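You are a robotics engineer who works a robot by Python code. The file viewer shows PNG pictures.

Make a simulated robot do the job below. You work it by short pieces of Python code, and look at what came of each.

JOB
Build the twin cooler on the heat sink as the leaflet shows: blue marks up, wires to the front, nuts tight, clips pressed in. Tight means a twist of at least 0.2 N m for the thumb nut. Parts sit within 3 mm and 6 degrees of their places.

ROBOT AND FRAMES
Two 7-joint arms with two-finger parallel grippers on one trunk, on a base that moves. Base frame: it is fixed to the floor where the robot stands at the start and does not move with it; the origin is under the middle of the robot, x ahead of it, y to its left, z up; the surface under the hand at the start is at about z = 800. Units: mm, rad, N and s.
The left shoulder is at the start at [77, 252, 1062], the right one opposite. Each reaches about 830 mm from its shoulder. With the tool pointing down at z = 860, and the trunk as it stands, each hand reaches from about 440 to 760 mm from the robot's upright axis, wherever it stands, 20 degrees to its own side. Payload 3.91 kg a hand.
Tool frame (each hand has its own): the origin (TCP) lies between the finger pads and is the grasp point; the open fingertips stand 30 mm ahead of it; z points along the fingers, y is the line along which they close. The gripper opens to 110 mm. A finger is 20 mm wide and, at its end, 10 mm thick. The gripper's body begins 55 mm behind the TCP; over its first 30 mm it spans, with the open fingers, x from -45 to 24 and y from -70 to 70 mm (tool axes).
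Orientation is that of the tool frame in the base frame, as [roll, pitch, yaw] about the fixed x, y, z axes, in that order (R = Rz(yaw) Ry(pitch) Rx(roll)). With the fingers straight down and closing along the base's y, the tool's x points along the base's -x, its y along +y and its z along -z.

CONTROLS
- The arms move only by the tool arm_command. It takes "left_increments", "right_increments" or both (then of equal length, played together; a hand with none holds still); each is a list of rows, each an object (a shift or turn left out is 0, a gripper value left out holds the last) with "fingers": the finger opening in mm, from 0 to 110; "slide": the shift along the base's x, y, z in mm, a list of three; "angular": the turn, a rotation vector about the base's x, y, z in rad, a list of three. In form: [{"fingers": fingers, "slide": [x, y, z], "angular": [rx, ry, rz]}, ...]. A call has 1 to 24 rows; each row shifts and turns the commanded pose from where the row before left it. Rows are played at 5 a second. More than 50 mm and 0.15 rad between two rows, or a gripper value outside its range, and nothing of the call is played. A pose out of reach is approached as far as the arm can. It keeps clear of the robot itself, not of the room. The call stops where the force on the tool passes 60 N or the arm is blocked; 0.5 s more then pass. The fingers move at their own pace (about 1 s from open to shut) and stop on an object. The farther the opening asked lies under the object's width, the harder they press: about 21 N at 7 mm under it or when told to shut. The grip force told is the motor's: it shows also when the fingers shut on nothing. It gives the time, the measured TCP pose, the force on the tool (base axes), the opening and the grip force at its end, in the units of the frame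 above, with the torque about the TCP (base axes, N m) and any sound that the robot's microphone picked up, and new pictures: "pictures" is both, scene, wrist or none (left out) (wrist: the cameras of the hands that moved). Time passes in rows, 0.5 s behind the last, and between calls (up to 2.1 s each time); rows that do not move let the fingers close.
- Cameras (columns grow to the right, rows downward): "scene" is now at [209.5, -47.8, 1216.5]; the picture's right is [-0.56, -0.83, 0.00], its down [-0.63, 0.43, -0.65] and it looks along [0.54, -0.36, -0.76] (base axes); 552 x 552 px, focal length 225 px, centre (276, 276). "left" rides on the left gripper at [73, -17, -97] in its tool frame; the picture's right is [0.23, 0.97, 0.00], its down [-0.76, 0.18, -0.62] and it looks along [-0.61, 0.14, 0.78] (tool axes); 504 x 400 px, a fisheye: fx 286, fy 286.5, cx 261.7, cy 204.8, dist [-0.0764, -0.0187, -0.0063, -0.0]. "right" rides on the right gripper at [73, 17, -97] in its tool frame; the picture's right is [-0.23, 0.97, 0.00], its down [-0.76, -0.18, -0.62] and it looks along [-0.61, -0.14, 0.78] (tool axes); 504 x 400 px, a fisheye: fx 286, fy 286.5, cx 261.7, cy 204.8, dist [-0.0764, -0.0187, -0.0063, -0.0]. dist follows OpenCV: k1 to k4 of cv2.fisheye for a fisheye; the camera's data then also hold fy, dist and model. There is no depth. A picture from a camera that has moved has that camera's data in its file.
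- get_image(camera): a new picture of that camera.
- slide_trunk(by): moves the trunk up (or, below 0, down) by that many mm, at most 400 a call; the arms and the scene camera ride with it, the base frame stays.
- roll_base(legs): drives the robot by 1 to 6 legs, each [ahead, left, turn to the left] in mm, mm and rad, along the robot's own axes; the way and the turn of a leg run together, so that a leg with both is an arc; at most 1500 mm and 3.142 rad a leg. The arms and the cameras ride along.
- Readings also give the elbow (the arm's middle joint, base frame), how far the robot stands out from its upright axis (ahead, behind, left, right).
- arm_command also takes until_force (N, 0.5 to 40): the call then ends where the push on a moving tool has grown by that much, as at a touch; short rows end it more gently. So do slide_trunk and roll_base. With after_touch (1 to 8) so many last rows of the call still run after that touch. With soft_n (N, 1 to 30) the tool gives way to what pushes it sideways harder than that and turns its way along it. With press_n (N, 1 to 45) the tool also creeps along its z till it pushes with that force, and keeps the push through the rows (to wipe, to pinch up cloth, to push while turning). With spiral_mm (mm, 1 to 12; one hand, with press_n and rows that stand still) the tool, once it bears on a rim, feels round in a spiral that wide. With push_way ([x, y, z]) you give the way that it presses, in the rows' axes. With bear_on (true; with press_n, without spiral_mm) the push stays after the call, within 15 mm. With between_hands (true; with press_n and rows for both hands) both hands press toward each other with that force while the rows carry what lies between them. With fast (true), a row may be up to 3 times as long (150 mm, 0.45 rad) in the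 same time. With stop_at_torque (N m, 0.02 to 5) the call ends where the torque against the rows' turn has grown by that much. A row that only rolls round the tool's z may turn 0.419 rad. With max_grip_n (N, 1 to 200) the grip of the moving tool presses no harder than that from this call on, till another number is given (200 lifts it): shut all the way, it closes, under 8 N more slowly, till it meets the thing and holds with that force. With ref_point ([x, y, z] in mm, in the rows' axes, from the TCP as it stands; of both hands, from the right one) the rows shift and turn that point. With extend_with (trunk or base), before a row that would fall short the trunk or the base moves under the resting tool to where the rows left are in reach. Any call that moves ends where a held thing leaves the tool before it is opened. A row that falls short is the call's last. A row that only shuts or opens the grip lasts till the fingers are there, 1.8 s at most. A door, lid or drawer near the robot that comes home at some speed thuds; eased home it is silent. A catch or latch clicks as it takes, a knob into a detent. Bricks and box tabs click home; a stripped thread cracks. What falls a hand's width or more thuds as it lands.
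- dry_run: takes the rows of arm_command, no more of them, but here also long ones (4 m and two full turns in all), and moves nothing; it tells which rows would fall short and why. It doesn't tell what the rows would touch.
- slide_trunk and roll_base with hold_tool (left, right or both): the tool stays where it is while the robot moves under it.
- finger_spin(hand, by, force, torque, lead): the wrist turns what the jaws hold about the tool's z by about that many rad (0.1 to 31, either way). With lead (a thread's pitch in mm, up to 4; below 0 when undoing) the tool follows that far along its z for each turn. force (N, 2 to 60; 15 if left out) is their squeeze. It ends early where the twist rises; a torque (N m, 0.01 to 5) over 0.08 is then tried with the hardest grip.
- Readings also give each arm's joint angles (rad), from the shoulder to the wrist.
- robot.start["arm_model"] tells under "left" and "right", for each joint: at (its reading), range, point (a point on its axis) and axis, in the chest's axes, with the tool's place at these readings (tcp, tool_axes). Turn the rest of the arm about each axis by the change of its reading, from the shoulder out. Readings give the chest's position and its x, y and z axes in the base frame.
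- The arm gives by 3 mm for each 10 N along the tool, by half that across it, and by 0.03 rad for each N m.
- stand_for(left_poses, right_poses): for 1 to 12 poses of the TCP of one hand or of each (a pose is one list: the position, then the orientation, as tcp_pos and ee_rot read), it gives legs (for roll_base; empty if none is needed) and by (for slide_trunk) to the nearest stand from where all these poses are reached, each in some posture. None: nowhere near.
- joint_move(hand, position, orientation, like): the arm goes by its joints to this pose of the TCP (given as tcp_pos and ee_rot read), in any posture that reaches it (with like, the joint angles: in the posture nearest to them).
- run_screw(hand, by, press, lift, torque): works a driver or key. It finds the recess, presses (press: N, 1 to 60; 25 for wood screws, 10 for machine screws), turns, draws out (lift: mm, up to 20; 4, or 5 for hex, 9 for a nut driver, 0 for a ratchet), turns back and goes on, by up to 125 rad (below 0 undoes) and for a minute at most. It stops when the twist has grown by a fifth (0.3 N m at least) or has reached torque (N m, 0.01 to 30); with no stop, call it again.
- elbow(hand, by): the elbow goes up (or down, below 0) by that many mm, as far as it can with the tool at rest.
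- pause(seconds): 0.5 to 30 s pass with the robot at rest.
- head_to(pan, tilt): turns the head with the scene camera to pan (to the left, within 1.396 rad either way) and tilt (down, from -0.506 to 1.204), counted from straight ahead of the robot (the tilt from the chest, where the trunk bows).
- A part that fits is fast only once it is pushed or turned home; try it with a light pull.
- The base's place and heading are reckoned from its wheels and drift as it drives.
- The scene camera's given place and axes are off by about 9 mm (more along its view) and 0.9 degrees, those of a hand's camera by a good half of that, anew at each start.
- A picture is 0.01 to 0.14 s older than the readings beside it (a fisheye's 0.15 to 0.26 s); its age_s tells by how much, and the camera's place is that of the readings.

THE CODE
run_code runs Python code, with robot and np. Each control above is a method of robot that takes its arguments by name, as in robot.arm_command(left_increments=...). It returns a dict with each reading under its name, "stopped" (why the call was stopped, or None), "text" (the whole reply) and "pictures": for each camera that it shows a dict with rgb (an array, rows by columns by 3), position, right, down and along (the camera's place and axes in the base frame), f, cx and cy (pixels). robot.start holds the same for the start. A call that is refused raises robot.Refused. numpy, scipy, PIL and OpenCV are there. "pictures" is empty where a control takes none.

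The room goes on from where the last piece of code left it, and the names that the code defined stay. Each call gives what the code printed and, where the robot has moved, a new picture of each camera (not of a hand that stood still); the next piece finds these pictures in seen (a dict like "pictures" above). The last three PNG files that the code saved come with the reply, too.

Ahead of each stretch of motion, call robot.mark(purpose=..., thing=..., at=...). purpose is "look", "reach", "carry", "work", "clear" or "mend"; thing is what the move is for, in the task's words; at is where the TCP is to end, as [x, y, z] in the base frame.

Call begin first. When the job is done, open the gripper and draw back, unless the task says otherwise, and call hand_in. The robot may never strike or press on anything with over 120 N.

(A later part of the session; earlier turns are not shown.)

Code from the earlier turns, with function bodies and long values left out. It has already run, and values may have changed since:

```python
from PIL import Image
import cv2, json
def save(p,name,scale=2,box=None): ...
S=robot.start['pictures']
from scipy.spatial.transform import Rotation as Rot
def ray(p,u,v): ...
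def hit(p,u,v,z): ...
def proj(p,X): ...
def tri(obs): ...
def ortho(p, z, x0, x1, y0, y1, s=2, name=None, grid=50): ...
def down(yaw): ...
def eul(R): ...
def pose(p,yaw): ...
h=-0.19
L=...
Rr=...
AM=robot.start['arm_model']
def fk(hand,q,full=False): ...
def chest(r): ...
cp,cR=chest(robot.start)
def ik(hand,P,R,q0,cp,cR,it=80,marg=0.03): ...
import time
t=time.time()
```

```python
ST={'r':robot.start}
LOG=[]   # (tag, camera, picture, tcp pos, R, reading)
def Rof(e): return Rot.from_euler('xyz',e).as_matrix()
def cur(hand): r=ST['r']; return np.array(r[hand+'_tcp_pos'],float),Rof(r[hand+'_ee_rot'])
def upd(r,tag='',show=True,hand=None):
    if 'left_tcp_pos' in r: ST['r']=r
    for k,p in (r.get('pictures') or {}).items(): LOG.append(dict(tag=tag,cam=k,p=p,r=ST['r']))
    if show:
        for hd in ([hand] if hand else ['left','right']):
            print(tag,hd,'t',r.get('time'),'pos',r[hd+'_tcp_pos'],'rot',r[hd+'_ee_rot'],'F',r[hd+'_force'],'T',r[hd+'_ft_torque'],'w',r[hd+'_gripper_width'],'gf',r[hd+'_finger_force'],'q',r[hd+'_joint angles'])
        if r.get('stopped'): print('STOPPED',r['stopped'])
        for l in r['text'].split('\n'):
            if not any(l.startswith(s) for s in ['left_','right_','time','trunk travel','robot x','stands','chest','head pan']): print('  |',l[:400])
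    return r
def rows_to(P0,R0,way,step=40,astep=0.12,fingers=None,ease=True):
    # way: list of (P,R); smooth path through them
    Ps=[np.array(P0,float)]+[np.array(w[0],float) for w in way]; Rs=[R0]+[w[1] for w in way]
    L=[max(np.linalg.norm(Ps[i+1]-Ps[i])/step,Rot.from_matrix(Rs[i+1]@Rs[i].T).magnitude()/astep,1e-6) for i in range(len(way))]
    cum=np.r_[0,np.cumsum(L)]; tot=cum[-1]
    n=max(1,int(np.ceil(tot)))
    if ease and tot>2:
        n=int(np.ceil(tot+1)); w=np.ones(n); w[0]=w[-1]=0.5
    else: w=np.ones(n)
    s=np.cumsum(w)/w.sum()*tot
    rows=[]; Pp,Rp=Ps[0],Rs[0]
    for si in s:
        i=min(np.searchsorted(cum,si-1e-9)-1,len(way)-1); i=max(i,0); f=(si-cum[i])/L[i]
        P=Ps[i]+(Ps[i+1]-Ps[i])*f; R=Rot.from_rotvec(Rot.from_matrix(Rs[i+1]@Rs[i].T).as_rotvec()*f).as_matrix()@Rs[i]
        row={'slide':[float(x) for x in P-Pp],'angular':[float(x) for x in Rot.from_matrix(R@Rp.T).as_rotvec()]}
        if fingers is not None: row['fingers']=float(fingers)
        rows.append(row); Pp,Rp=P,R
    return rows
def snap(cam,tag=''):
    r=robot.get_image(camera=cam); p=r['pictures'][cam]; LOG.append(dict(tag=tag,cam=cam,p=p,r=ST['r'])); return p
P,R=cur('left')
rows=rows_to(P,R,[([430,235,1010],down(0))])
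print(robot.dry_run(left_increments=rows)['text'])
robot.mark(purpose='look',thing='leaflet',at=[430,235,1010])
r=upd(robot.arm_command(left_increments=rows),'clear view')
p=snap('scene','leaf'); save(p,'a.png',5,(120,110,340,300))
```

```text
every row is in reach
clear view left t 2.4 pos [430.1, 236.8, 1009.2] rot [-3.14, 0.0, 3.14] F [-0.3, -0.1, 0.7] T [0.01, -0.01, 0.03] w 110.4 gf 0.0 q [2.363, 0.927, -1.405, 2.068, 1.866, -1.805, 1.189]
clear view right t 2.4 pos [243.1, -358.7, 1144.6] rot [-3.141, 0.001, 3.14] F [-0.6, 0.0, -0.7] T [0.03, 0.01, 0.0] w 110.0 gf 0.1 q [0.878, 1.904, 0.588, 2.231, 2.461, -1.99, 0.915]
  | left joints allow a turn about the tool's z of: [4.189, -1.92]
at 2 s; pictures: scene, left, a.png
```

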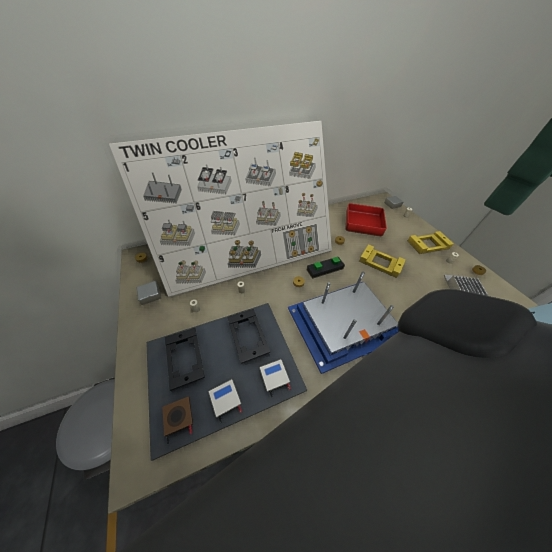

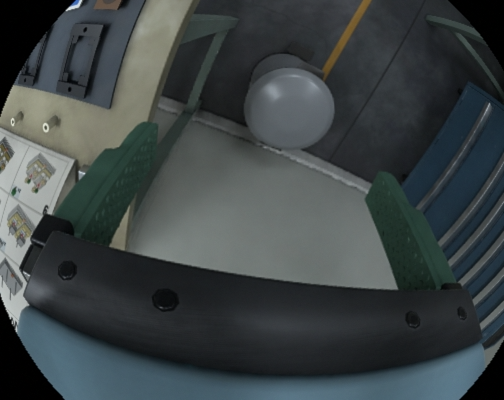

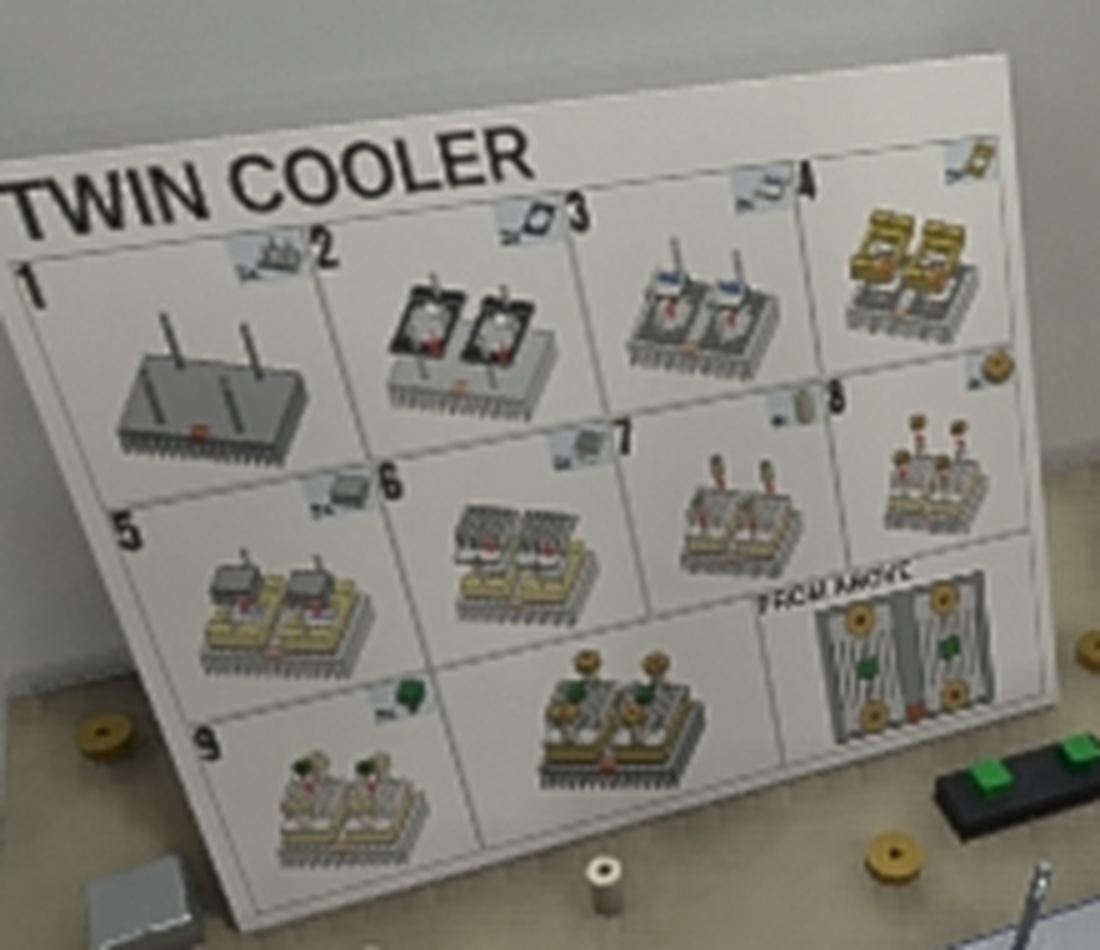

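```python
leaf0=p
cs=[ray(p,*c) for c in [(122,162),(319,137),(329,250),(170,293)]]
best=[]
for pan in np.arange(-1.39,1.39,0.03):
    for tilt in np.arange(-0.5,1.2,0.03):
        al=np.array([np.cos(pan)*np.cos(tilt),np.sin(pan)*np.cos(tilt),-np.sin(tilt)]); rt=np.array([np.sin(pan),-np.cos(pan),0]); dn=np.cross(al,rt)
        if min(c@al for c in cs)<0.1: continue
        uv=np.array([[276+225*(c@rt)/(c@al),276+225*(c@dn)/(c@al)] for c in cs])
        if uv.min()<12 or uv.max()>540: continue
        # area of top row
        a=cv2.contourArea(uv.astype(np.float32)); best.append((a,pan,tilt,uv.round().tolist()))
best.sort(reverse=True)
print(cv2.contourArea(np.array([(122,162),(319,137),(329,250),(170,293)],np.float32)))
for b in best[:6]: print(b)
for b in [b for b in best if b[2]>0.8][:3]: print(b)
for b in [b for b in best if b[1]<-0.5][:3]: print(b)
```

```text
22702.0
(38944.387105362985, np.float64(-0.0399999999999987), np.float64(1.1800000000000015), [[266.0, 24.0], [532.0, 55.0], [436.0, 222.0], [256.0, 193.0]])
(38534.760856306646, np.float64(-0.009999999999998677), np.float64(0.10000000000000053), [[276.0, 331.0], [479.0, 349.0], [523.0, 537.0], [257.0, 475.0]])
(38385.67336123243, np.float64(-0.06999999999999873), np.float64(1.1800000000000015), [[256.0, 24.0], [520.0, 51.0], [430.0, 218.0], [251.0, 193.0]])
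(38064.011497578584, np.float64(-0.18999999999999884), np.float64(0.010000000000000453), [[235.0, 354.0], [421.0, 359.0], [469.0, 537.0], [214.0, 523.0]])
(38038.336452160496, np.float64(0.02000000000000135), np.float64(0.13000000000000056), [[282.0, 323.0], [490.0, 344.0], [528.0, 531.0], [264.0, 463.0]])
(37882.925974726095, np.float64(-0.09999999999999876), np.float64(1.1800000000000015), [[247.0, 25.0], [508.0, 47.0], [425.0, 214.0], [246.0, 194.0]])
(38944.387105362985, np.float64(-0.0399999999999987), np.float64(1.1800000000000015), [[266.0, 24.0], [532.0, 55.0], [436.0, 222.0], [256.0, 193.0]])
(38385.67336123243, np.float64(-0.06999999999999873), np.float64(1.1800000000000015), [[256.0, 24.0], [520.0, 51.0], [430.0, 218.0], [251.0, 193.0]])
(37882.925974726095, np.float64(-0.09999999999999876), np.float64(1.1800000000000015), [[247.0, 25.0], [508.0, 47.0], [425.0, 214.0], [246.0, 194.0]])
(37064.78516654133, np.float64(-0.7899999999999994), np.float64(1.1500000000000015), [[16.0, 90.0], [268.0, 25.0], [297.0, 176.0], [138.0, 249.0]])
(36686.78214084357, np.float64(-0.9099999999999995), np.float64(0.25000000000000067), [[19.0, 337.0], [244.0, 290.0], [275.0, 393.0], [39.0, 533.0]])
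(36492.0659484581, np.float64(-0.8799999999999994), np.float64(0.22000000000000064), [[32.0, 341.0], [251.0, 297.0], [281.0, 402.0], [43.0, 539.0]])
at 2 s; pictures: none, as the robot has not moved
```

```python
robot.mark(purpose='look',thing='leaflet',at=[430,235,1010])
r=upd(robot.head_to(pan=-0.10,tilt=1.14),'head',hand='left')
p=r['pictures']['scene']; print({a:b for a,b in p.items() if a!='rgb'}); leaf1=p
save(p,'a.png',5,(230,10,530,240))
```

```text
head left t 3.7 pos [430.1, 236.9, 1009.1] rot [-3.141, 0.0, -3.141] F [-0.6, -0.5, 0.2] T [0.03, 0.04, -0.01] w 110.4 gf 0.1 q [2.363, 0.925, -1.407, 2.068, 1.866, -1.806, 1.19]
{'position': array([ 203.9,   -6.6, 1196.5]), 'right': array([-0.1, -1. ,  0. ]), 'down': array([-0.9,  0.1, -0.4]), 'along': array([ 0.4, -0. , -0.9]), 'f': 224.6, 'cx': 276.0, 'cy': 276.0, 'age_s': 0.029}
at 4 s; pictures: scene, a.png
```

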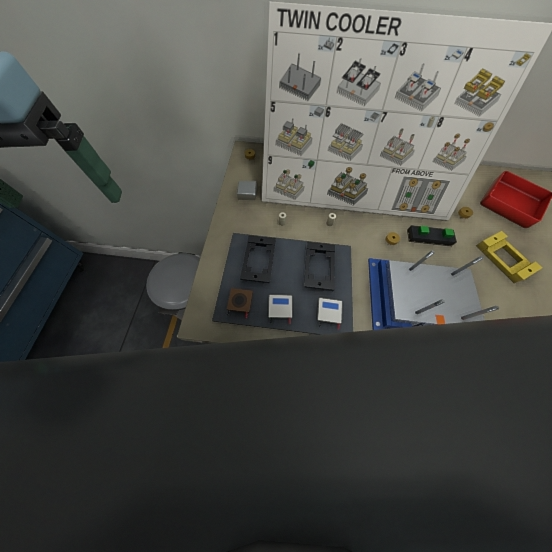

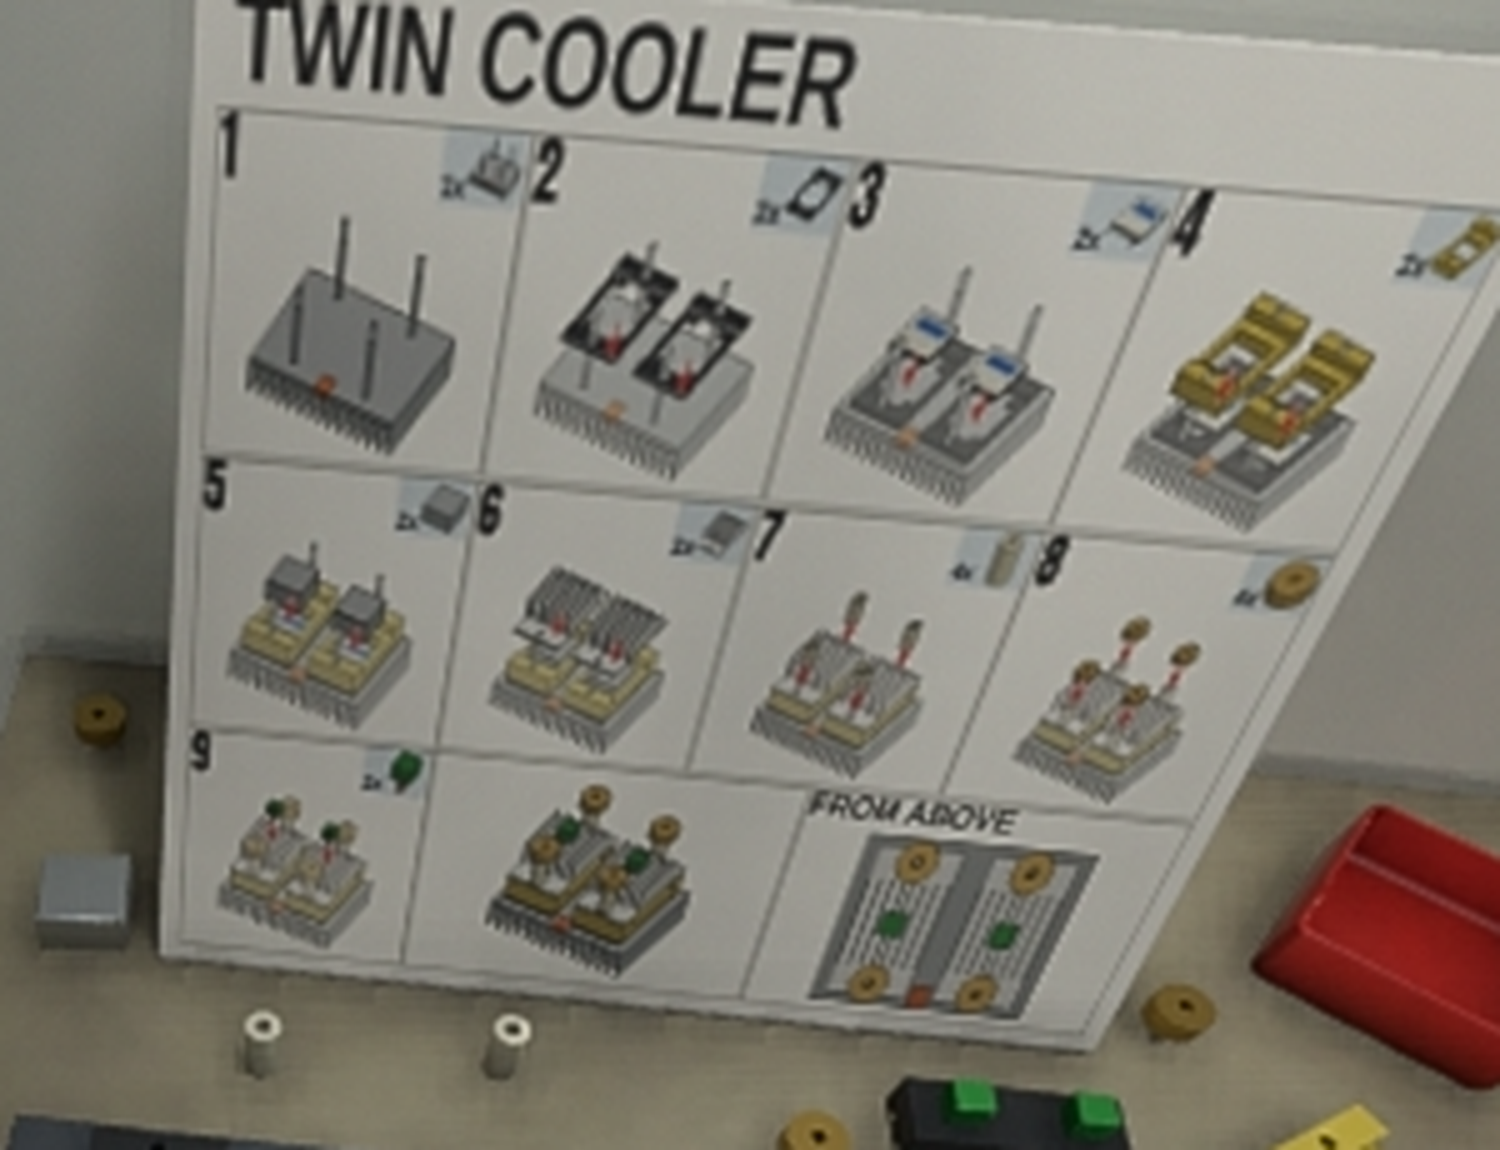

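```python
def avg(cam,n=6,tag=''):
    ps=[robot.get_image(camera=cam)['pictures'][cam] for _ in range(n)]
    p=dict(ps[-1]); p['f32']=np.mean([q['rgb'].astype(np.float32) for q in ps],0); p['rgb']=np.clip(p['f32']+.5,0,255).astype(np.uint8)
    LOG.append(dict(tag=tag,cam=cam,p=p,r=ST['r'])); return p
def gam(im,g=0.6,lo=0,hi=255): return (np.clip((im.astype(np.float32)-lo)/(hi-lo),0,1)**g*255).astype(np.uint8)
leaf1=avg('scene',6,'leaf1')
save(leaf1,'a.png',8,(330,35,530,125))
save(gam(S['left']['rgb'],0.8,10,130),'b.png',8,(175,35,350,175))
pl=avg('left',6,'l1')
save(gam(pl['rgb'],0.8,10,130),'c.png',8,(10,0,130,120))
```

```text
at 4 s; pictures: a.png, b.png, c.png
```

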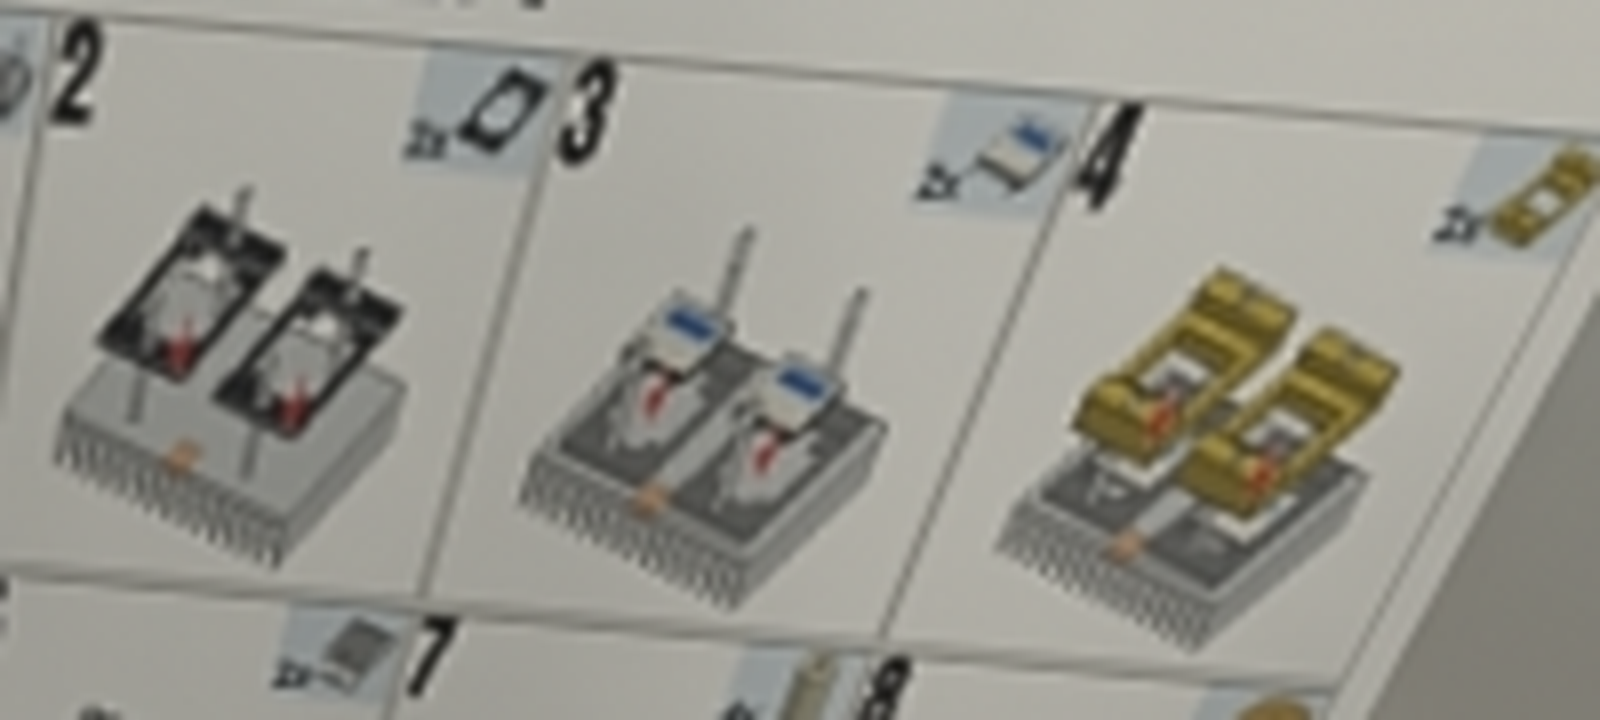

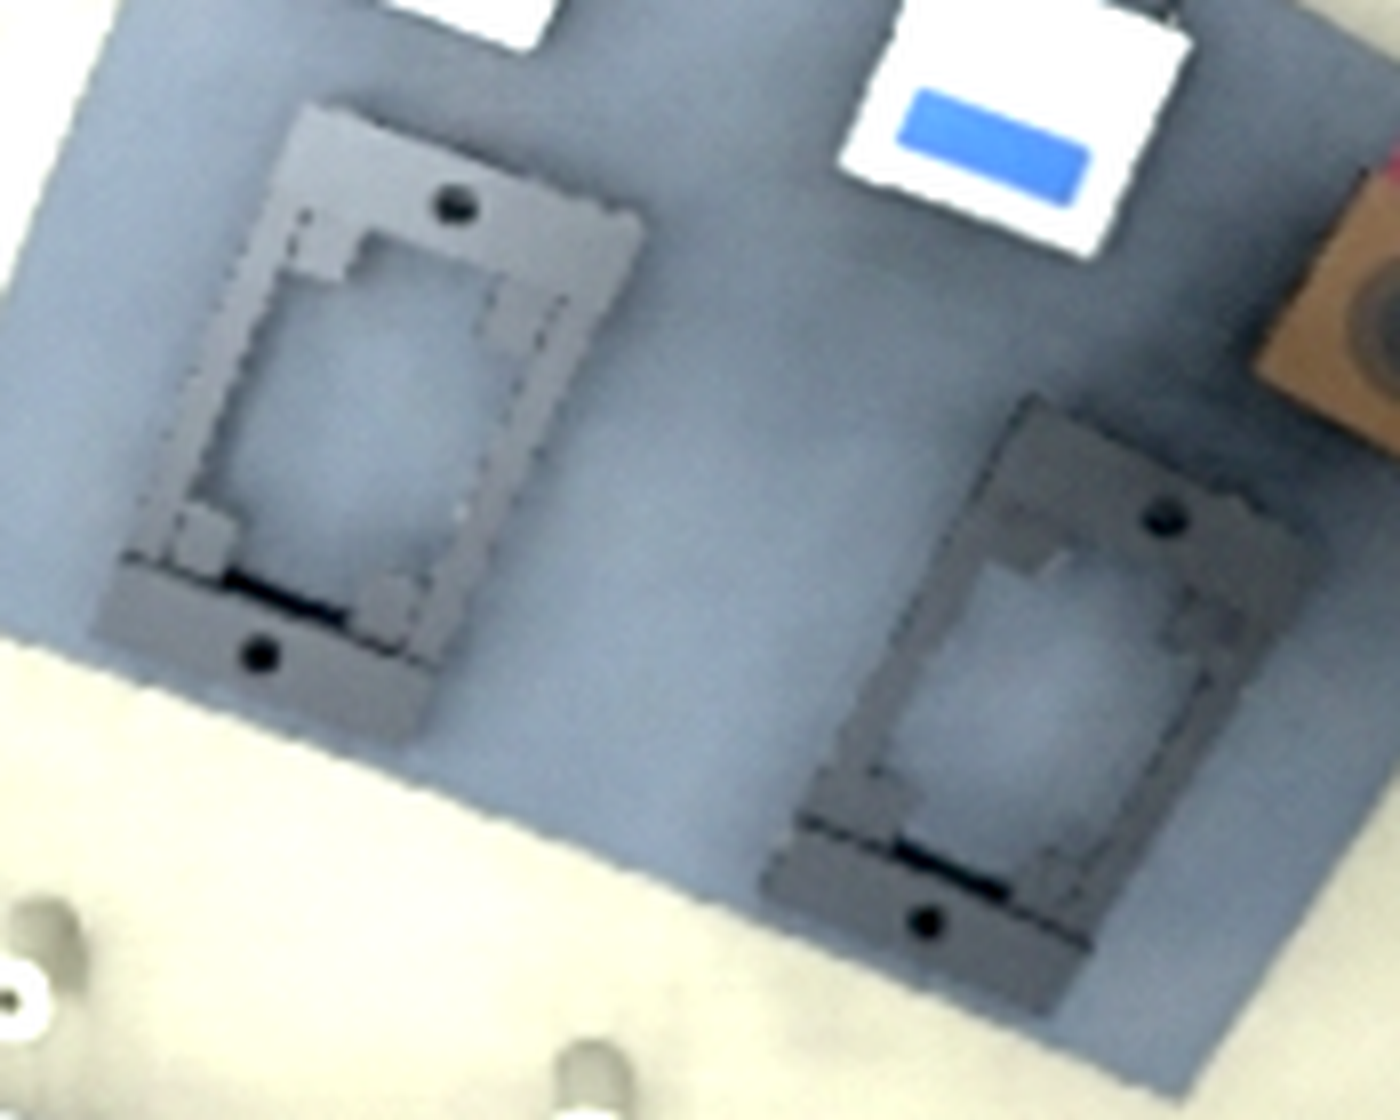

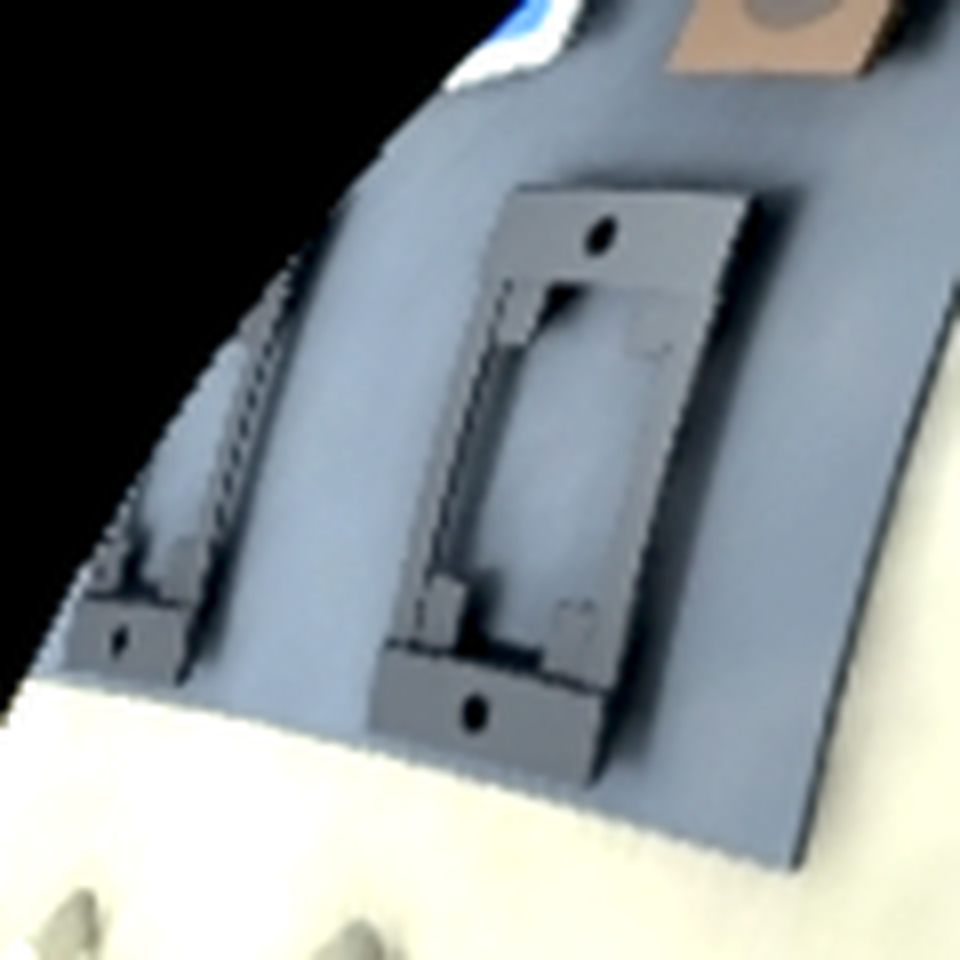

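```python
Ry=lambda a:Rot.from_euler('y',a).as_matrix()
Rz=lambda a:Rot.from_euler('z',a).as_matrix()
Rx=lambda a:Rot.from_euler('x',a).as_matrix()
RG=np.array(AM['left']['range'])
_q4=np.linspace(0.2,2.6,500); _a=np.array([30,0,-332.8]); _b=np.array([-30,0,-307.2])
_d=np.array([np.linalg.norm(_a+Ry(-q)@_b) for q in _q4])
PH=np.linspace(-np.pi,np.pi,90,endpoint=False)
def aik(hand,P,R,cp,cR):
    s=1 if hand=='left' else -1
    Pt=cR.T@(np.array(P,float)-cp); Rt=cR.T@R
    W=Pt-190*Rt[:,2]-np.array([20,252*s,0]); d=np.linalg.norm(W)
    if d>_d[0] or d<_d[-1]: return np.zeros((0,7)),np.zeros(0),np.zeros((0,3))
    q4=np.interp(d,_d[::-1],_q4[::-1]); R4=Ry(-q4); w0=(_a+R4@_b)/d; n=W/d
    ax=np.cross(w0,n); R0=Rot.from_rotvec(ax/np.linalg.norm(ax)*np.arccos(np.clip(w0@n,-1,1)))
    Rs=Rot.from_rotvec(np.outer(PH,n))*R0
    e=Rs.as_euler('YXZ'); Rw=Rot.from_matrix(R4.T@Rs.inv().as_matrix()@(Rt@np.diag([-1.,1,-1]))).as_euler('ZYZ')
    wr=lambda x:(x+np.pi)%(2*np.pi)-np.pi
    out=[];els=[]
    E=(Rs.apply(_a)+np.array([20,252*s,0]))@cR.T+cp
    for sh in (e,np.c_[wr(e[:,0]+np.pi),wr(np.pi-e[:,1]),wr(e[:,2]+np.pi)]):
        for w in (Rw,np.c_[wr(Rw[:,0]+np.pi),-Rw[:,1],wr(Rw[:,2]+np.pi)]):
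            out.append(np.c_[-sh[:,0],s*sh[:,1],s*sh[:,2],np.full(len(PH),q4),s*w[:,0],-w[:,1],s*w[:,2]]); els.append(E)
    Q=np.vstack(out); m=np.minimum(Q-RG[:,0],RG[:,1]-Q).min(1)
    return Q,m,np.vstack(els)
Q,m,E=aik('left',*cur('left'),*chest(ST['r'])); i=np.argmin(np.abs(Q-np.array(ST['r']['left_joint angles'])).sum(1)); print(np.round(Q[i],2).tolist(),ST['r']['left_joint angles'])
Q,m,E=aik('right',*cur('right'),*chest(ST['r'])); i=np.argmin(np.abs(Q-np.array(ST['r']['right_joint angles'])).sum(1)); print(np.round(Q[i],2).tolist(),ST['r']['right_joint angles'])
def marg(hand,P,yaw,cp,cR):
    Q,m,E=aik(hand,P,down(yaw),cp,cR)
    k=Q[:,5]<0
    return m[k].max() if k.any() else -1
hp=np.pi/2
Ls=[((430,10,835),h),((400,-110,835),h),((330,-25,835),h),((330,-25,900),h),((330,-25,835),h-hp),((615,28,840),h),((335,-262,865),h),((320,-338,865),h),((335,-262,960),h),((320,-338,865),h-hp),((335,-262,960),h-hp)]
Rs_=[((400,-500,835),.38),((360,-670,835),1.23),((225,-470,845),1.23),((225,-470,950),1.23),((228,-600,845),-.7),((540,-740,840),h),((335,-262,880),h),((320,-338,880),h),((335,-262,980),h),((320,-338,980),h)]
res=[]
for bx in range(-200,1,25):
  for by in range(-350,-149,25):
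    for bh in [-0.4,-0.3,-0.19,-0.1]:
        c=np.array([bx,by,0])+Rz(bh)@cp; C=Rz(bh)@cR
        ms=[marg('left',P_,y_,c,C) for P_,y_ in Ls]+[marg('right',P_,y_,c,C) for P_,y_ in Rs_]
        res.append((min(ms),bx,by,bh,np.round(ms,2).tolist()))
res.sort(reverse=True)
for x in res[:12]: print(x)
```

```text
[2.4, 0.93, -1.45, 2.07, 1.88, -1.79, 1.18] [2.363, 0.925, -1.407, 2.068, 1.866, -1.806, 1.19]
[0.91, 1.92, 0.54, 2.23, 2.46, -1.98, 0.9] [0.878, 1.904, 0.588, 2.231, 2.461, -1.99, 0.915]
(np.float64(0.16365763994304539), -100, -300, -0.19, [0.59, 0.45, 0.19, 0.19, 0.19, 0.61, 0.4, 0.53, 0.44, 0.53, 0.44, 0.69, 0.66, 0.19, 0.22, 0.16, 0.4, 0.3, 0.53, 0.3, 0.47])
(np.float64(0.15621735803459735), -100, -325, -0.19, [0.61, 0.44, 0.21, 0.21, 0.21, 0.6, 0.35, 0.47, 0.39, 0.47, 0.39, 0.68, 0.63, 0.22, 0.25, 0.16, 0.53, 0.23, 0.46, 0.22, 0.46])
(np.float64(0.14300643724981904), -100, -350, -0.19, [0.64, 0.44, 0.23, 0.23, 0.23, 0.59, 0.31, 0.41, 0.35, 0.41, 0.35, 0.67, 0.65, 0.26, 0.29, 0.16, 0.59, 0.15, 0.39, 0.14, 0.39])
(np.float64(0.08837217248262608), -100, -275, -0.1, [0.63, 0.55, 0.26, 0.26, 0.26, 0.61, 0.54, 0.58, 0.49, 0.58, 0.49, 0.67, 0.61, 0.09, 0.12, 0.1, 0.6, 0.49, 0.59, 0.47, 0.46])
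(np.float64(0.08604048831983624), -75, -275, -0.19, [0.47, 0.37, 0.1, 0.09, 0.1, 0.61, 0.38, 0.53, 0.42, 0.53, 0.42, 0.68, 0.65, 0.09, 0.12, 0.09, 0.61, 0.39, 0.6, 0.39, 0.46])
(np.float64(0.08432173743720739), -100, -300, -0.1, [0.61, 0.54, 0.27, 0.26, 0.27, 0.6, 0.49, 0.62, 0.47, 0.62, 0.47, 0.65, 0.62, 0.11, 0.14, 0.08, 0.61, 0.42, 0.61, 0.41, 0.47])
(np.float64(0.07720839106799726), -75, -300, -0.19, [0.49, 0.36, 0.11, 0.1, 0.11, 0.63, 0.32, 0.46, 0.36, 0.46, 0.36, 0.67, 0.62, 0.11, 0.14, 0.08, 0.6, 0.32, 0.54, 0.32, 0.47])
(np.float64(0.07530495868179621), -100, -325, -0.1, [0.59, 0.53, 0.28, 0.27, 0.28, 0.59, 0.44, 0.56, 0.47, 0.56, 0.47, 0.67, 0.6, 0.14, 0.17, 0.08, 0.61, 0.34, 0.56, 0.34, 0.48])
(np.float64(0.07404767653404454), -100, -350, -0.1, [0.62, 0.52, 0.3, 0.29, 0.3, 0.58, 0.4, 0.5, 0.44, 0.5, 0.44, 0.69, 0.58, 0.18, 0.21, 0.07, 0.62, 0.26, 0.5, 0.26, 0.48])
(np.float64(0.07255014483498545), -100, -250, -0.1, [0.63, 0.58, 0.26, 0.26, 0.26, 0.6, 0.6, 0.52, 0.5, 0.52, 0.5, 0.66, 0.63, 0.07, 0.11, 0.12, 0.5, 0.55, 0.55, 0.47, 0.45])
(np.float64(0.06927285056822452), -75, -325, -0.19, [0.51, 0.35, 0.12, 0.12, 0.12, 0.61, 0.27, 0.39, 0.31, 0.39, 0.31, 0.66, 0.59, 0.14, 0.17, 0.07, 0.62, 0.24, 0.47, 0.24, 0.47])
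(np.float64(0.06914221009278076), -75, -350, -0.19, [0.54, 0.35, 0.15, 0.14, 0.15, 0.6, 0.23, 0.33, 0.27, 0.33, 0.27, 0.68, 0.58, 0.18, 0.21, 0.07, 0.62, 0.16, 0.4, 0.16, 0.4])
at 4 s; pictures: none, as the robot has not moved
```

```python
print(hit(pl,235,20,0),hit(pl,193,105,0))
robot.mark(purpose='reach',thing='stand in front of the heat sink',at=[366,-145,1009])
r=upd(robot.roll_base(legs=[[-72,-305,-0.19]]),'stand')
print(r['robot x, y, heading'],r['chest position'],r['chest axes'],r['stands out'])
sA=avg('scene',5,'A'); lA=avg('left',5,'A'); rA=avg('right',5,'A')
save(sA,'a.png',2.5,(0,0,552,400)); save(lA,'b.png',3,(0,0,504,300)); save(rA,'c.png',3,(0,0,504,300))
```

```text
[380.4 119.6   0. ] [770.5  23.3   0. ]
stand left t 7.3 pos [363.8, -155.4, 1008.7] rot [3.141, 0.001, 2.951] F [-0.3, 0.2, 0.7] T [0.02, -0.02, -0.01] w 110.4 gf 0.1 q [2.363, 0.925, -1.407, 2.068, 1.866, -1.806, 1.19]
stand right t 7.3 pos [66.5, -702.0, 1144.7] rot [3.141, 0.001, 2.951] F [0.7, 1.0, 0.3] T [0.03, 0.0, 0.04] w 110.0 gf 0.0 q [0.878, 1.904, 0.588, 2.231, 2.461, -1.99, 0.915]
[-102.5, -308.1, -0.187] [-45.7, -316.1, 1073.7] [[0.8307, -0.16, -0.5332], [0.1893, 0.9819, 0.0003], [0.5235, -0.1012, 0.846]] [479.0, 311.0, 568.0, 639.0]
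at 7 s; pictures: scene, right, left, a.png, b.png, c.png
```

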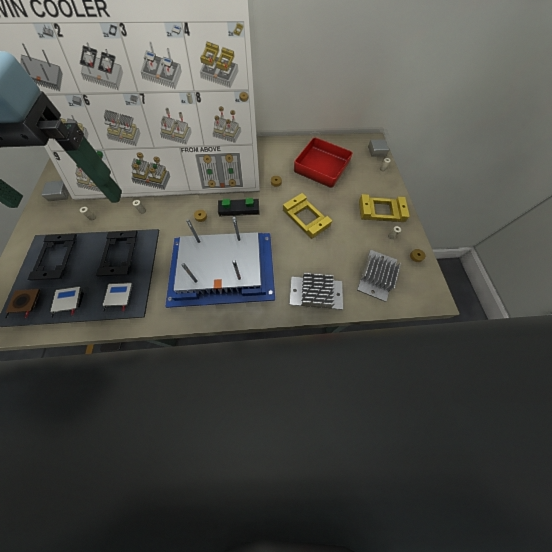

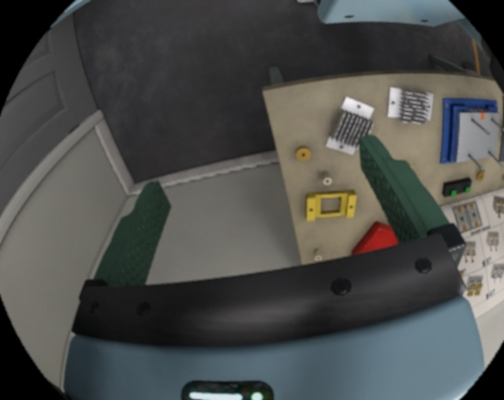

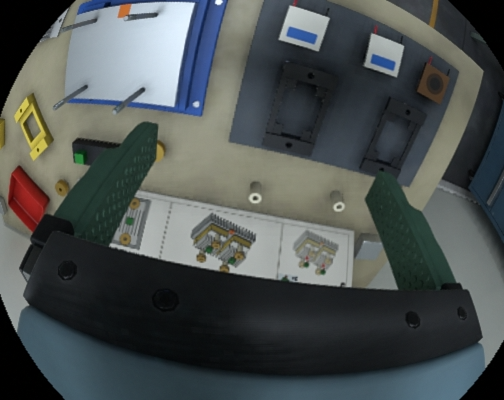

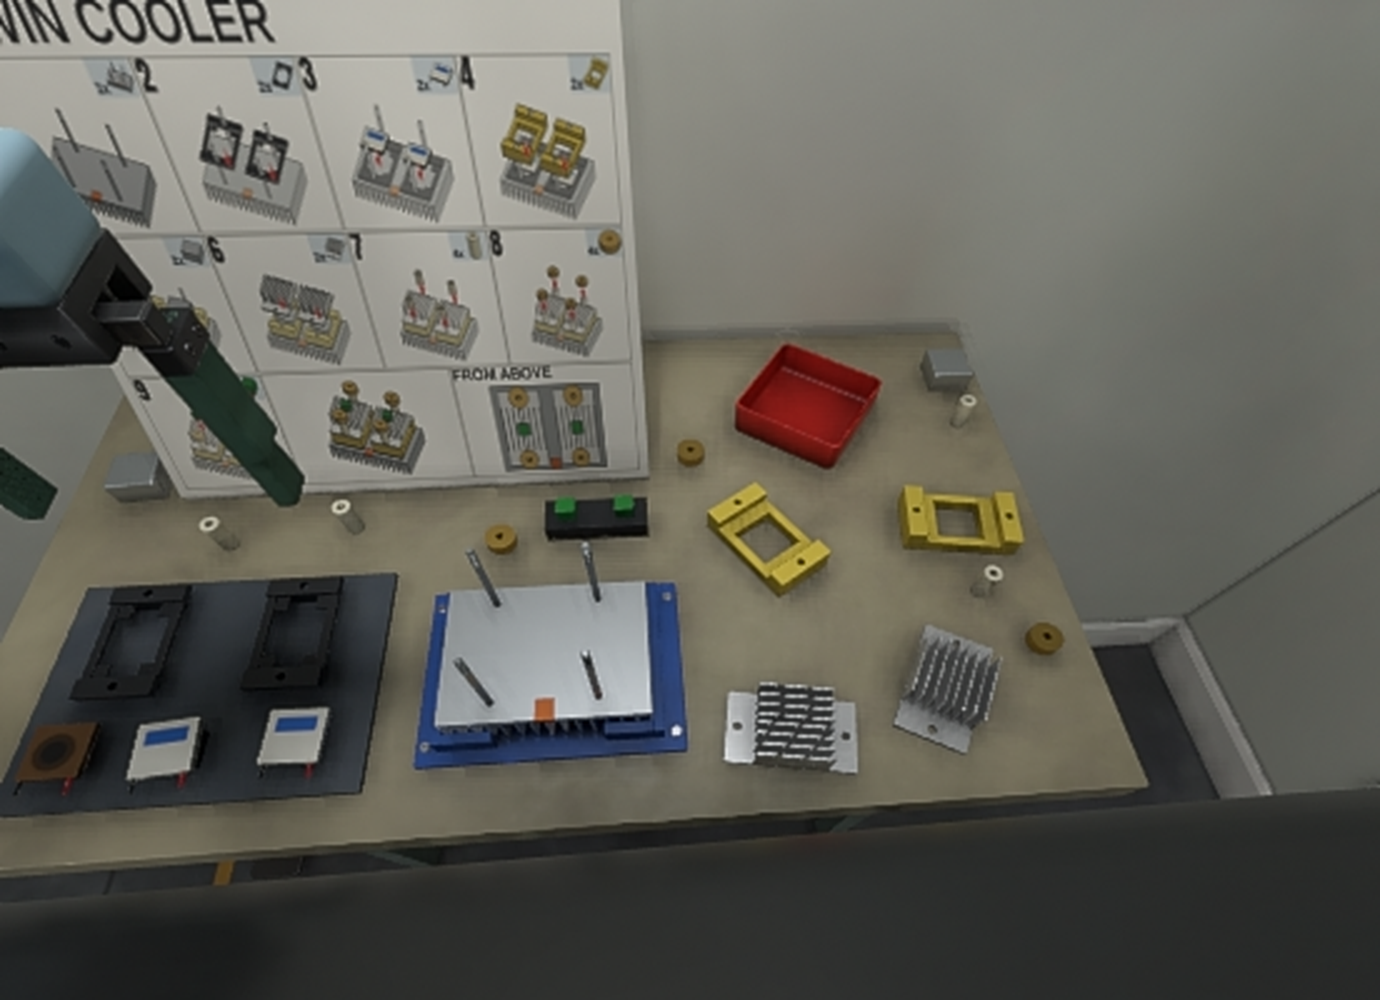

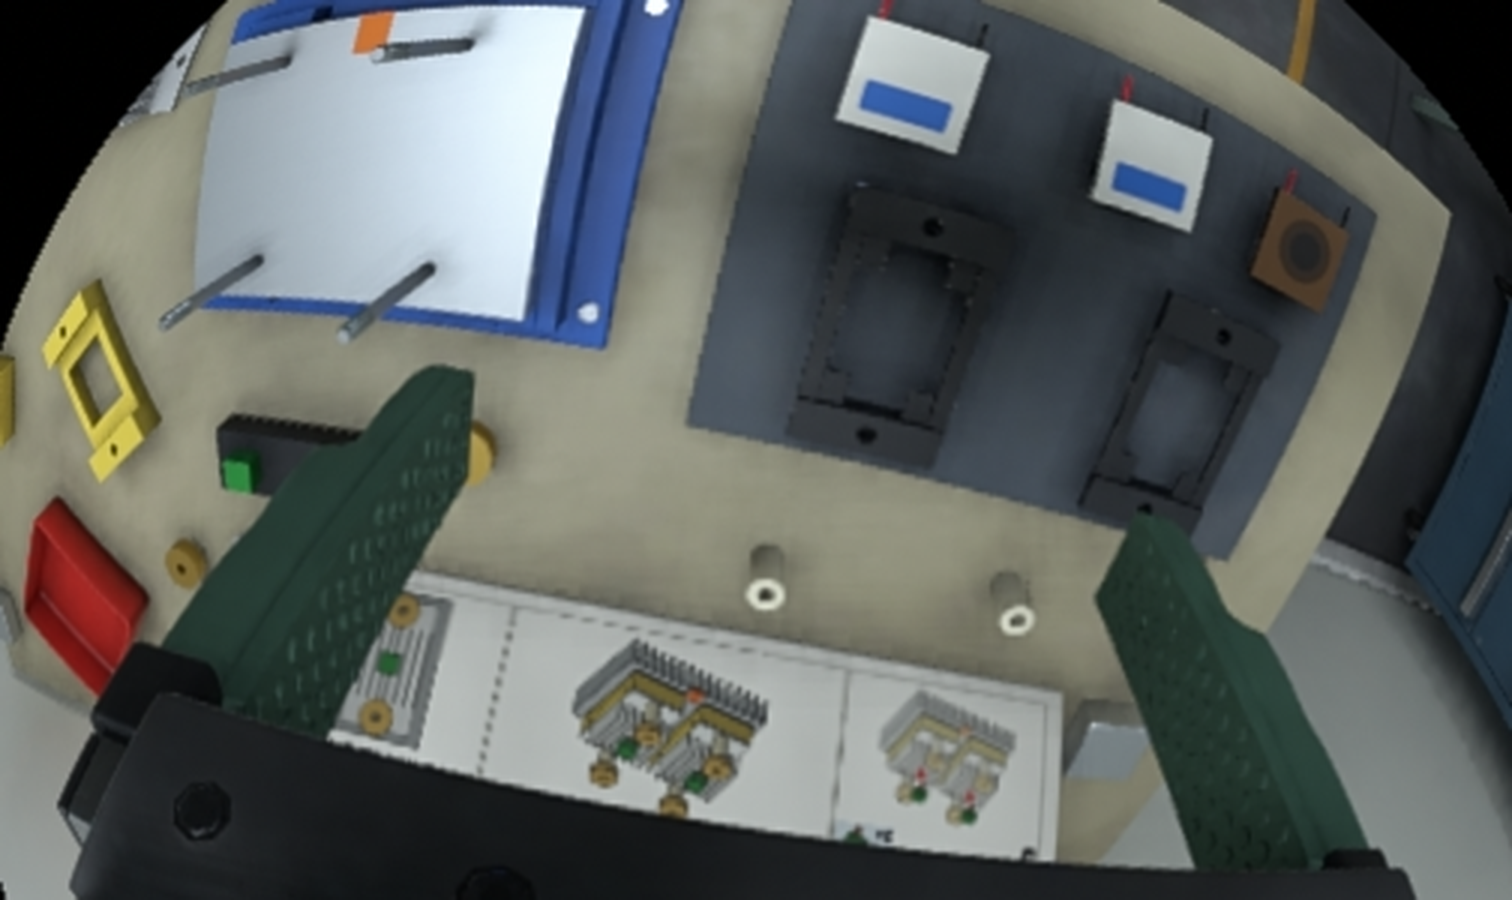

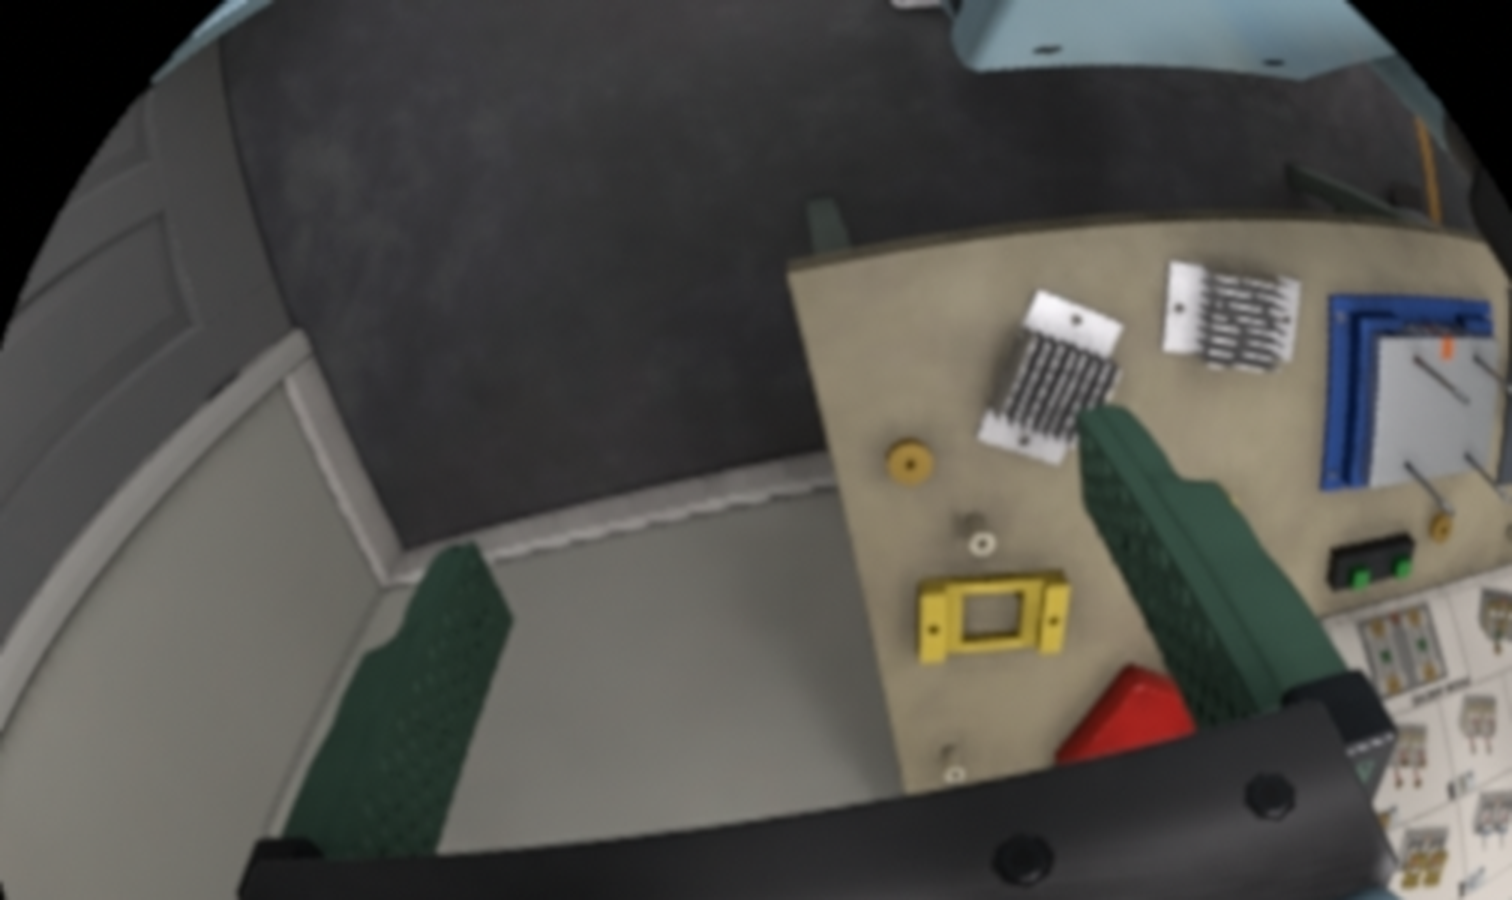

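```python
VIEWS={}
def addview(name,cam,p,stand): VIEWS[name]=dict(cam=cam,p=p,stand=stand,obs={})
def setobs(name,d,scale=1,off=(0,0),sig=0.5):
    for k,v in d.items(): VIEWS[name]['obs'][k]=[off[0]+v[0]/scale-.5,off[1]+v[1]/scale-.5,(v[2] if len(v)>2 else sig)]
addview('l0','left',S['left'],0); addview('r0','right',S['right'],0); addview('s0','scene',leaf0,0); addview('l1','left',pl,0); addview('s1','scene',leaf1,0)
addview('lA','left',lA,1); addview('rA','right',rA,1); addview('sA','scene',sA,1)
setobs('lA',dict(F1n=(933,227),F1f=(866,434),F2n=(1224,336),bLn=(468,44),bRn=(287,62),bLf=(430,269),bRf=(259,261),tLn=(378,54),tLf=(345,337),tRf=(165,324),cLn=(586,8),cLf=(524,319),cRf=(197,294),cRn=(230,45),wLf=(588,312),M1=(905,106),M2=(1149,187),M3=(1304,250),V1=(766,594),V2=(1016,620),N2=(181,568),Y1n=(62,331),Y1f=(113,450)),3)
setobs('l0',dict(F1n=(696,181),F1f=(622,350),F2n=(962,299),F2f=(871,451),bLn=(377,16),bRn=(260,16),bLf=(315,182),bRf=(205,163),tLn=(303,24),tLf=(240,216),tRf=(133,199),cLf=(373,226),cRf=(161,189),wLf=(427,231),M1=(688,82),M2=(897,159),M3=(1057,229),V1=(528,480),V2=(744,536),N1=(317,337),N2=(101,412),Y1f=(76,305)),3)
setobs('l1',dict(F2n=(601,235),F2f=(475,713),F1f=(120,640)),8,(10,0)); setobs('l1',dict(V1=(13.5,121.5),V2=(46.5,128.5)))
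setobs('r0',dict(bRn=(846,252),bLn=(996,255),bRf=(846,402),bLf=(989,402),tRn=(854,287),tLn=(1030,290),tRf=(854,457),tLf=(1016,453),cRn=(766,225),cLn=(1067,231),cLf=(1052,427),cRf=(777,430),wRn=(734,211),wLn=(1079,218),wLf=(1064,413),wRf=(746,415),F1n=(1241,339),F1f=(1219,458),F2n=(1377,361),F2f=(1352,469),M1=(1222,274),M2=(1333,292),M3=(1406,301),N1=(985,516),N2=(711,644),N3=(265,380),V3=(316,459),V2=(1300,547),Y1n=(550,467),Y1f=(641,560),Y2l=(404,549),Y2r=(304,542),H1l=(645,219),H1r=(497,216),H2n=(391,239)),3)
setobs('rA',dict(N3=(910,464),V3=(982,543),V4=(954,774),Y2r=(933,629),Y2l=(1053,621),H2n=(1076,319),H2f=(1024,441),H1r=(1179,308),bRn=(1417,359),bRf=(1409,465),bLn=(1477,357),bLf=(1468,455),N1=(1443,528),cRn=(1379,337),cRf=(1369,486)),3)
setobs('sA',dict(F1n=(281,676),F1f=(305,584),F2n=(111,687),F2f=(147,593),M1=(296,723),M2=(166,737),M3=(54,749),V1=(341,509),V2=(209,525),V3=(993,573),V4=(968,401),N1=(499,536),N2=(691,449),N3=(1046,636),Y1n=(800,562),Y1f=(737,502),Y2l=(916,510),Y2r=(1009,516),H1l=(737,725),H1r=(845,736),H2n=(933,729),bLn=(491,704),bRn=(598,696),bLf=(497,604),bRf=(597,599),tLn=(458,661),tRn=(586,654),tLf=(471,553),tRf=(586,546),cLn=(435,724),cRn=(652,713),cLf=(450,591),cRf=(645,582),wRn=(676,731),wLn=(424,746),wRf=(667,596),wLf=(442,609)),2.5)
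def blob(p,u,v,rad=3,sign=-1,it=4):
    g=p.get('f32',p['rgb']).astype(np.float32).mean(2)
    for _ in range(it):
        k=8; n=int(rad*1.5*k); xs=u+np.arange(-n,n+1)/k; ys=v+np.arange(-n,n+1)/k; X,Y=np.meshgrid(xs,ys)
        G=cv2.remap(g,X.astype(np.float32),Y.astype(np.float32),cv2.INTER_CUBIC)*sign
        D=np.hypot(X-u,Y-v); ring=(D>rad)&(D<rad*1.3); bg=np.percentile(G[ring],70); pk=G[D<rad*0.7].max()
        W=np.clip((G-(bg+0.35*(pk-bg)))/(0.3*(pk-bg)+1e-6),0,1)*(D<rad)
        if W.sum()<1e-6: break
        u,v=(W*X).sum()/W.sum(),(W*Y).sum()/W.sum()
    return float(u),float(v)
def blue(p,u,v,rad=25):
    im=p.get('f32',p['rgb']).astype(np.float32); Y,X=np.mgrid[:im.shape[0],:im.shape[1]]
    b=(im[...,2]-im[...,0]); m=np.hypot(X-u,Y-v)<rad; pk=np.percentile(b[np.hypot(X-u,Y-v)<2.5],50)
    W=np.clip((b-0.3*pk)/(0.4*pk),0,1)*m
    n,lab=cv2.connectedComponents((W>0).astype(np.uint8)); W=W*(lab==lab[int(round(v)),int(round(u))])
    return float((W*X).sum()/W.sum()),float((W*Y).sum()/W.sum())
def mosaic(items,name,half=10,sc=8,cols=9,g=0.7):
    tiles=[]
    for lab,p,u,v,*more in items:
        n=2*half*sc; xs=u+(np.arange(n)-n/2+.5)/sc; ys=v+(np.arange(n)-n/2+.5)/sc; X,Y=np.meshgrid(xs,ys)
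        t=cv2.remap(p['rgb'],X.astype(np.float32),Y.astype(np.float32),cv2.INTER_CUBIC)
        t=np.ascontiguousarray(gam(t,g,np.percentile(t,0.5),np.percentile(t,99.5)+1))
        c=n//2
        for a,b in [((c-14,c),(c-5,c)),((c+5,c),(c+14,c)),((c,c-14),(c,c-5)),((c,c+5),(c,c+14))]: cv2.line(t,a,b,(255,0,0),1)
        t[c-1:c+1,c-1:c+1]=(255,0,0)
        for (uu,vv) in more: cv2.circle(t,(int(c+(uu-u)*sc),int(c+(vv-v)*sc)),2,(0,255,0),-1)
        cv2.putText(t,lab,(2,12),0,0.45,(255,0,255),1); t[0,:]=0; t[:,0]=0; tiles.append(t)
    while len(tiles)%cols: tiles.append(np.zeros_like(tiles[0]))
    Image.fromarray(np.vstack([np.hstack(tiles[i:i+cols]) for i in range(0,len(tiles),cols)])).save(name)
for vn,V in VIEWS.items():
    for k,o in V['obs'].items():
        if k[0] in 'FYHNV':
            rad={'left':3.5,'right':2.6,'scene':2.2}[V['cam']] if k[0] in 'FYH' else {'left':3,'right':2,'scene':1.6}[V['cam']]
            o[0],o[1]=blob(V['p'],o[0],o[1],rad); o[2]=0.3
        elif k in('M1','M2'): o[0],o[1]=blue(V['p'],o[0],o[1]); o[2]=0.25
        else: o[2]=0.7
for n,vs in zip('abc',[['lA','l0','l1'],['r0','rA'],['sA']]):
    mosaic([(vn+':'+k,VIEWS[vn]['p'],o[0],o[1]) for vn in vs for k,o in VIEWS[vn]['obs'].items()],n+'.png')
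```

```text
at 7 s; pictures: a.png, b.png, c.png
```

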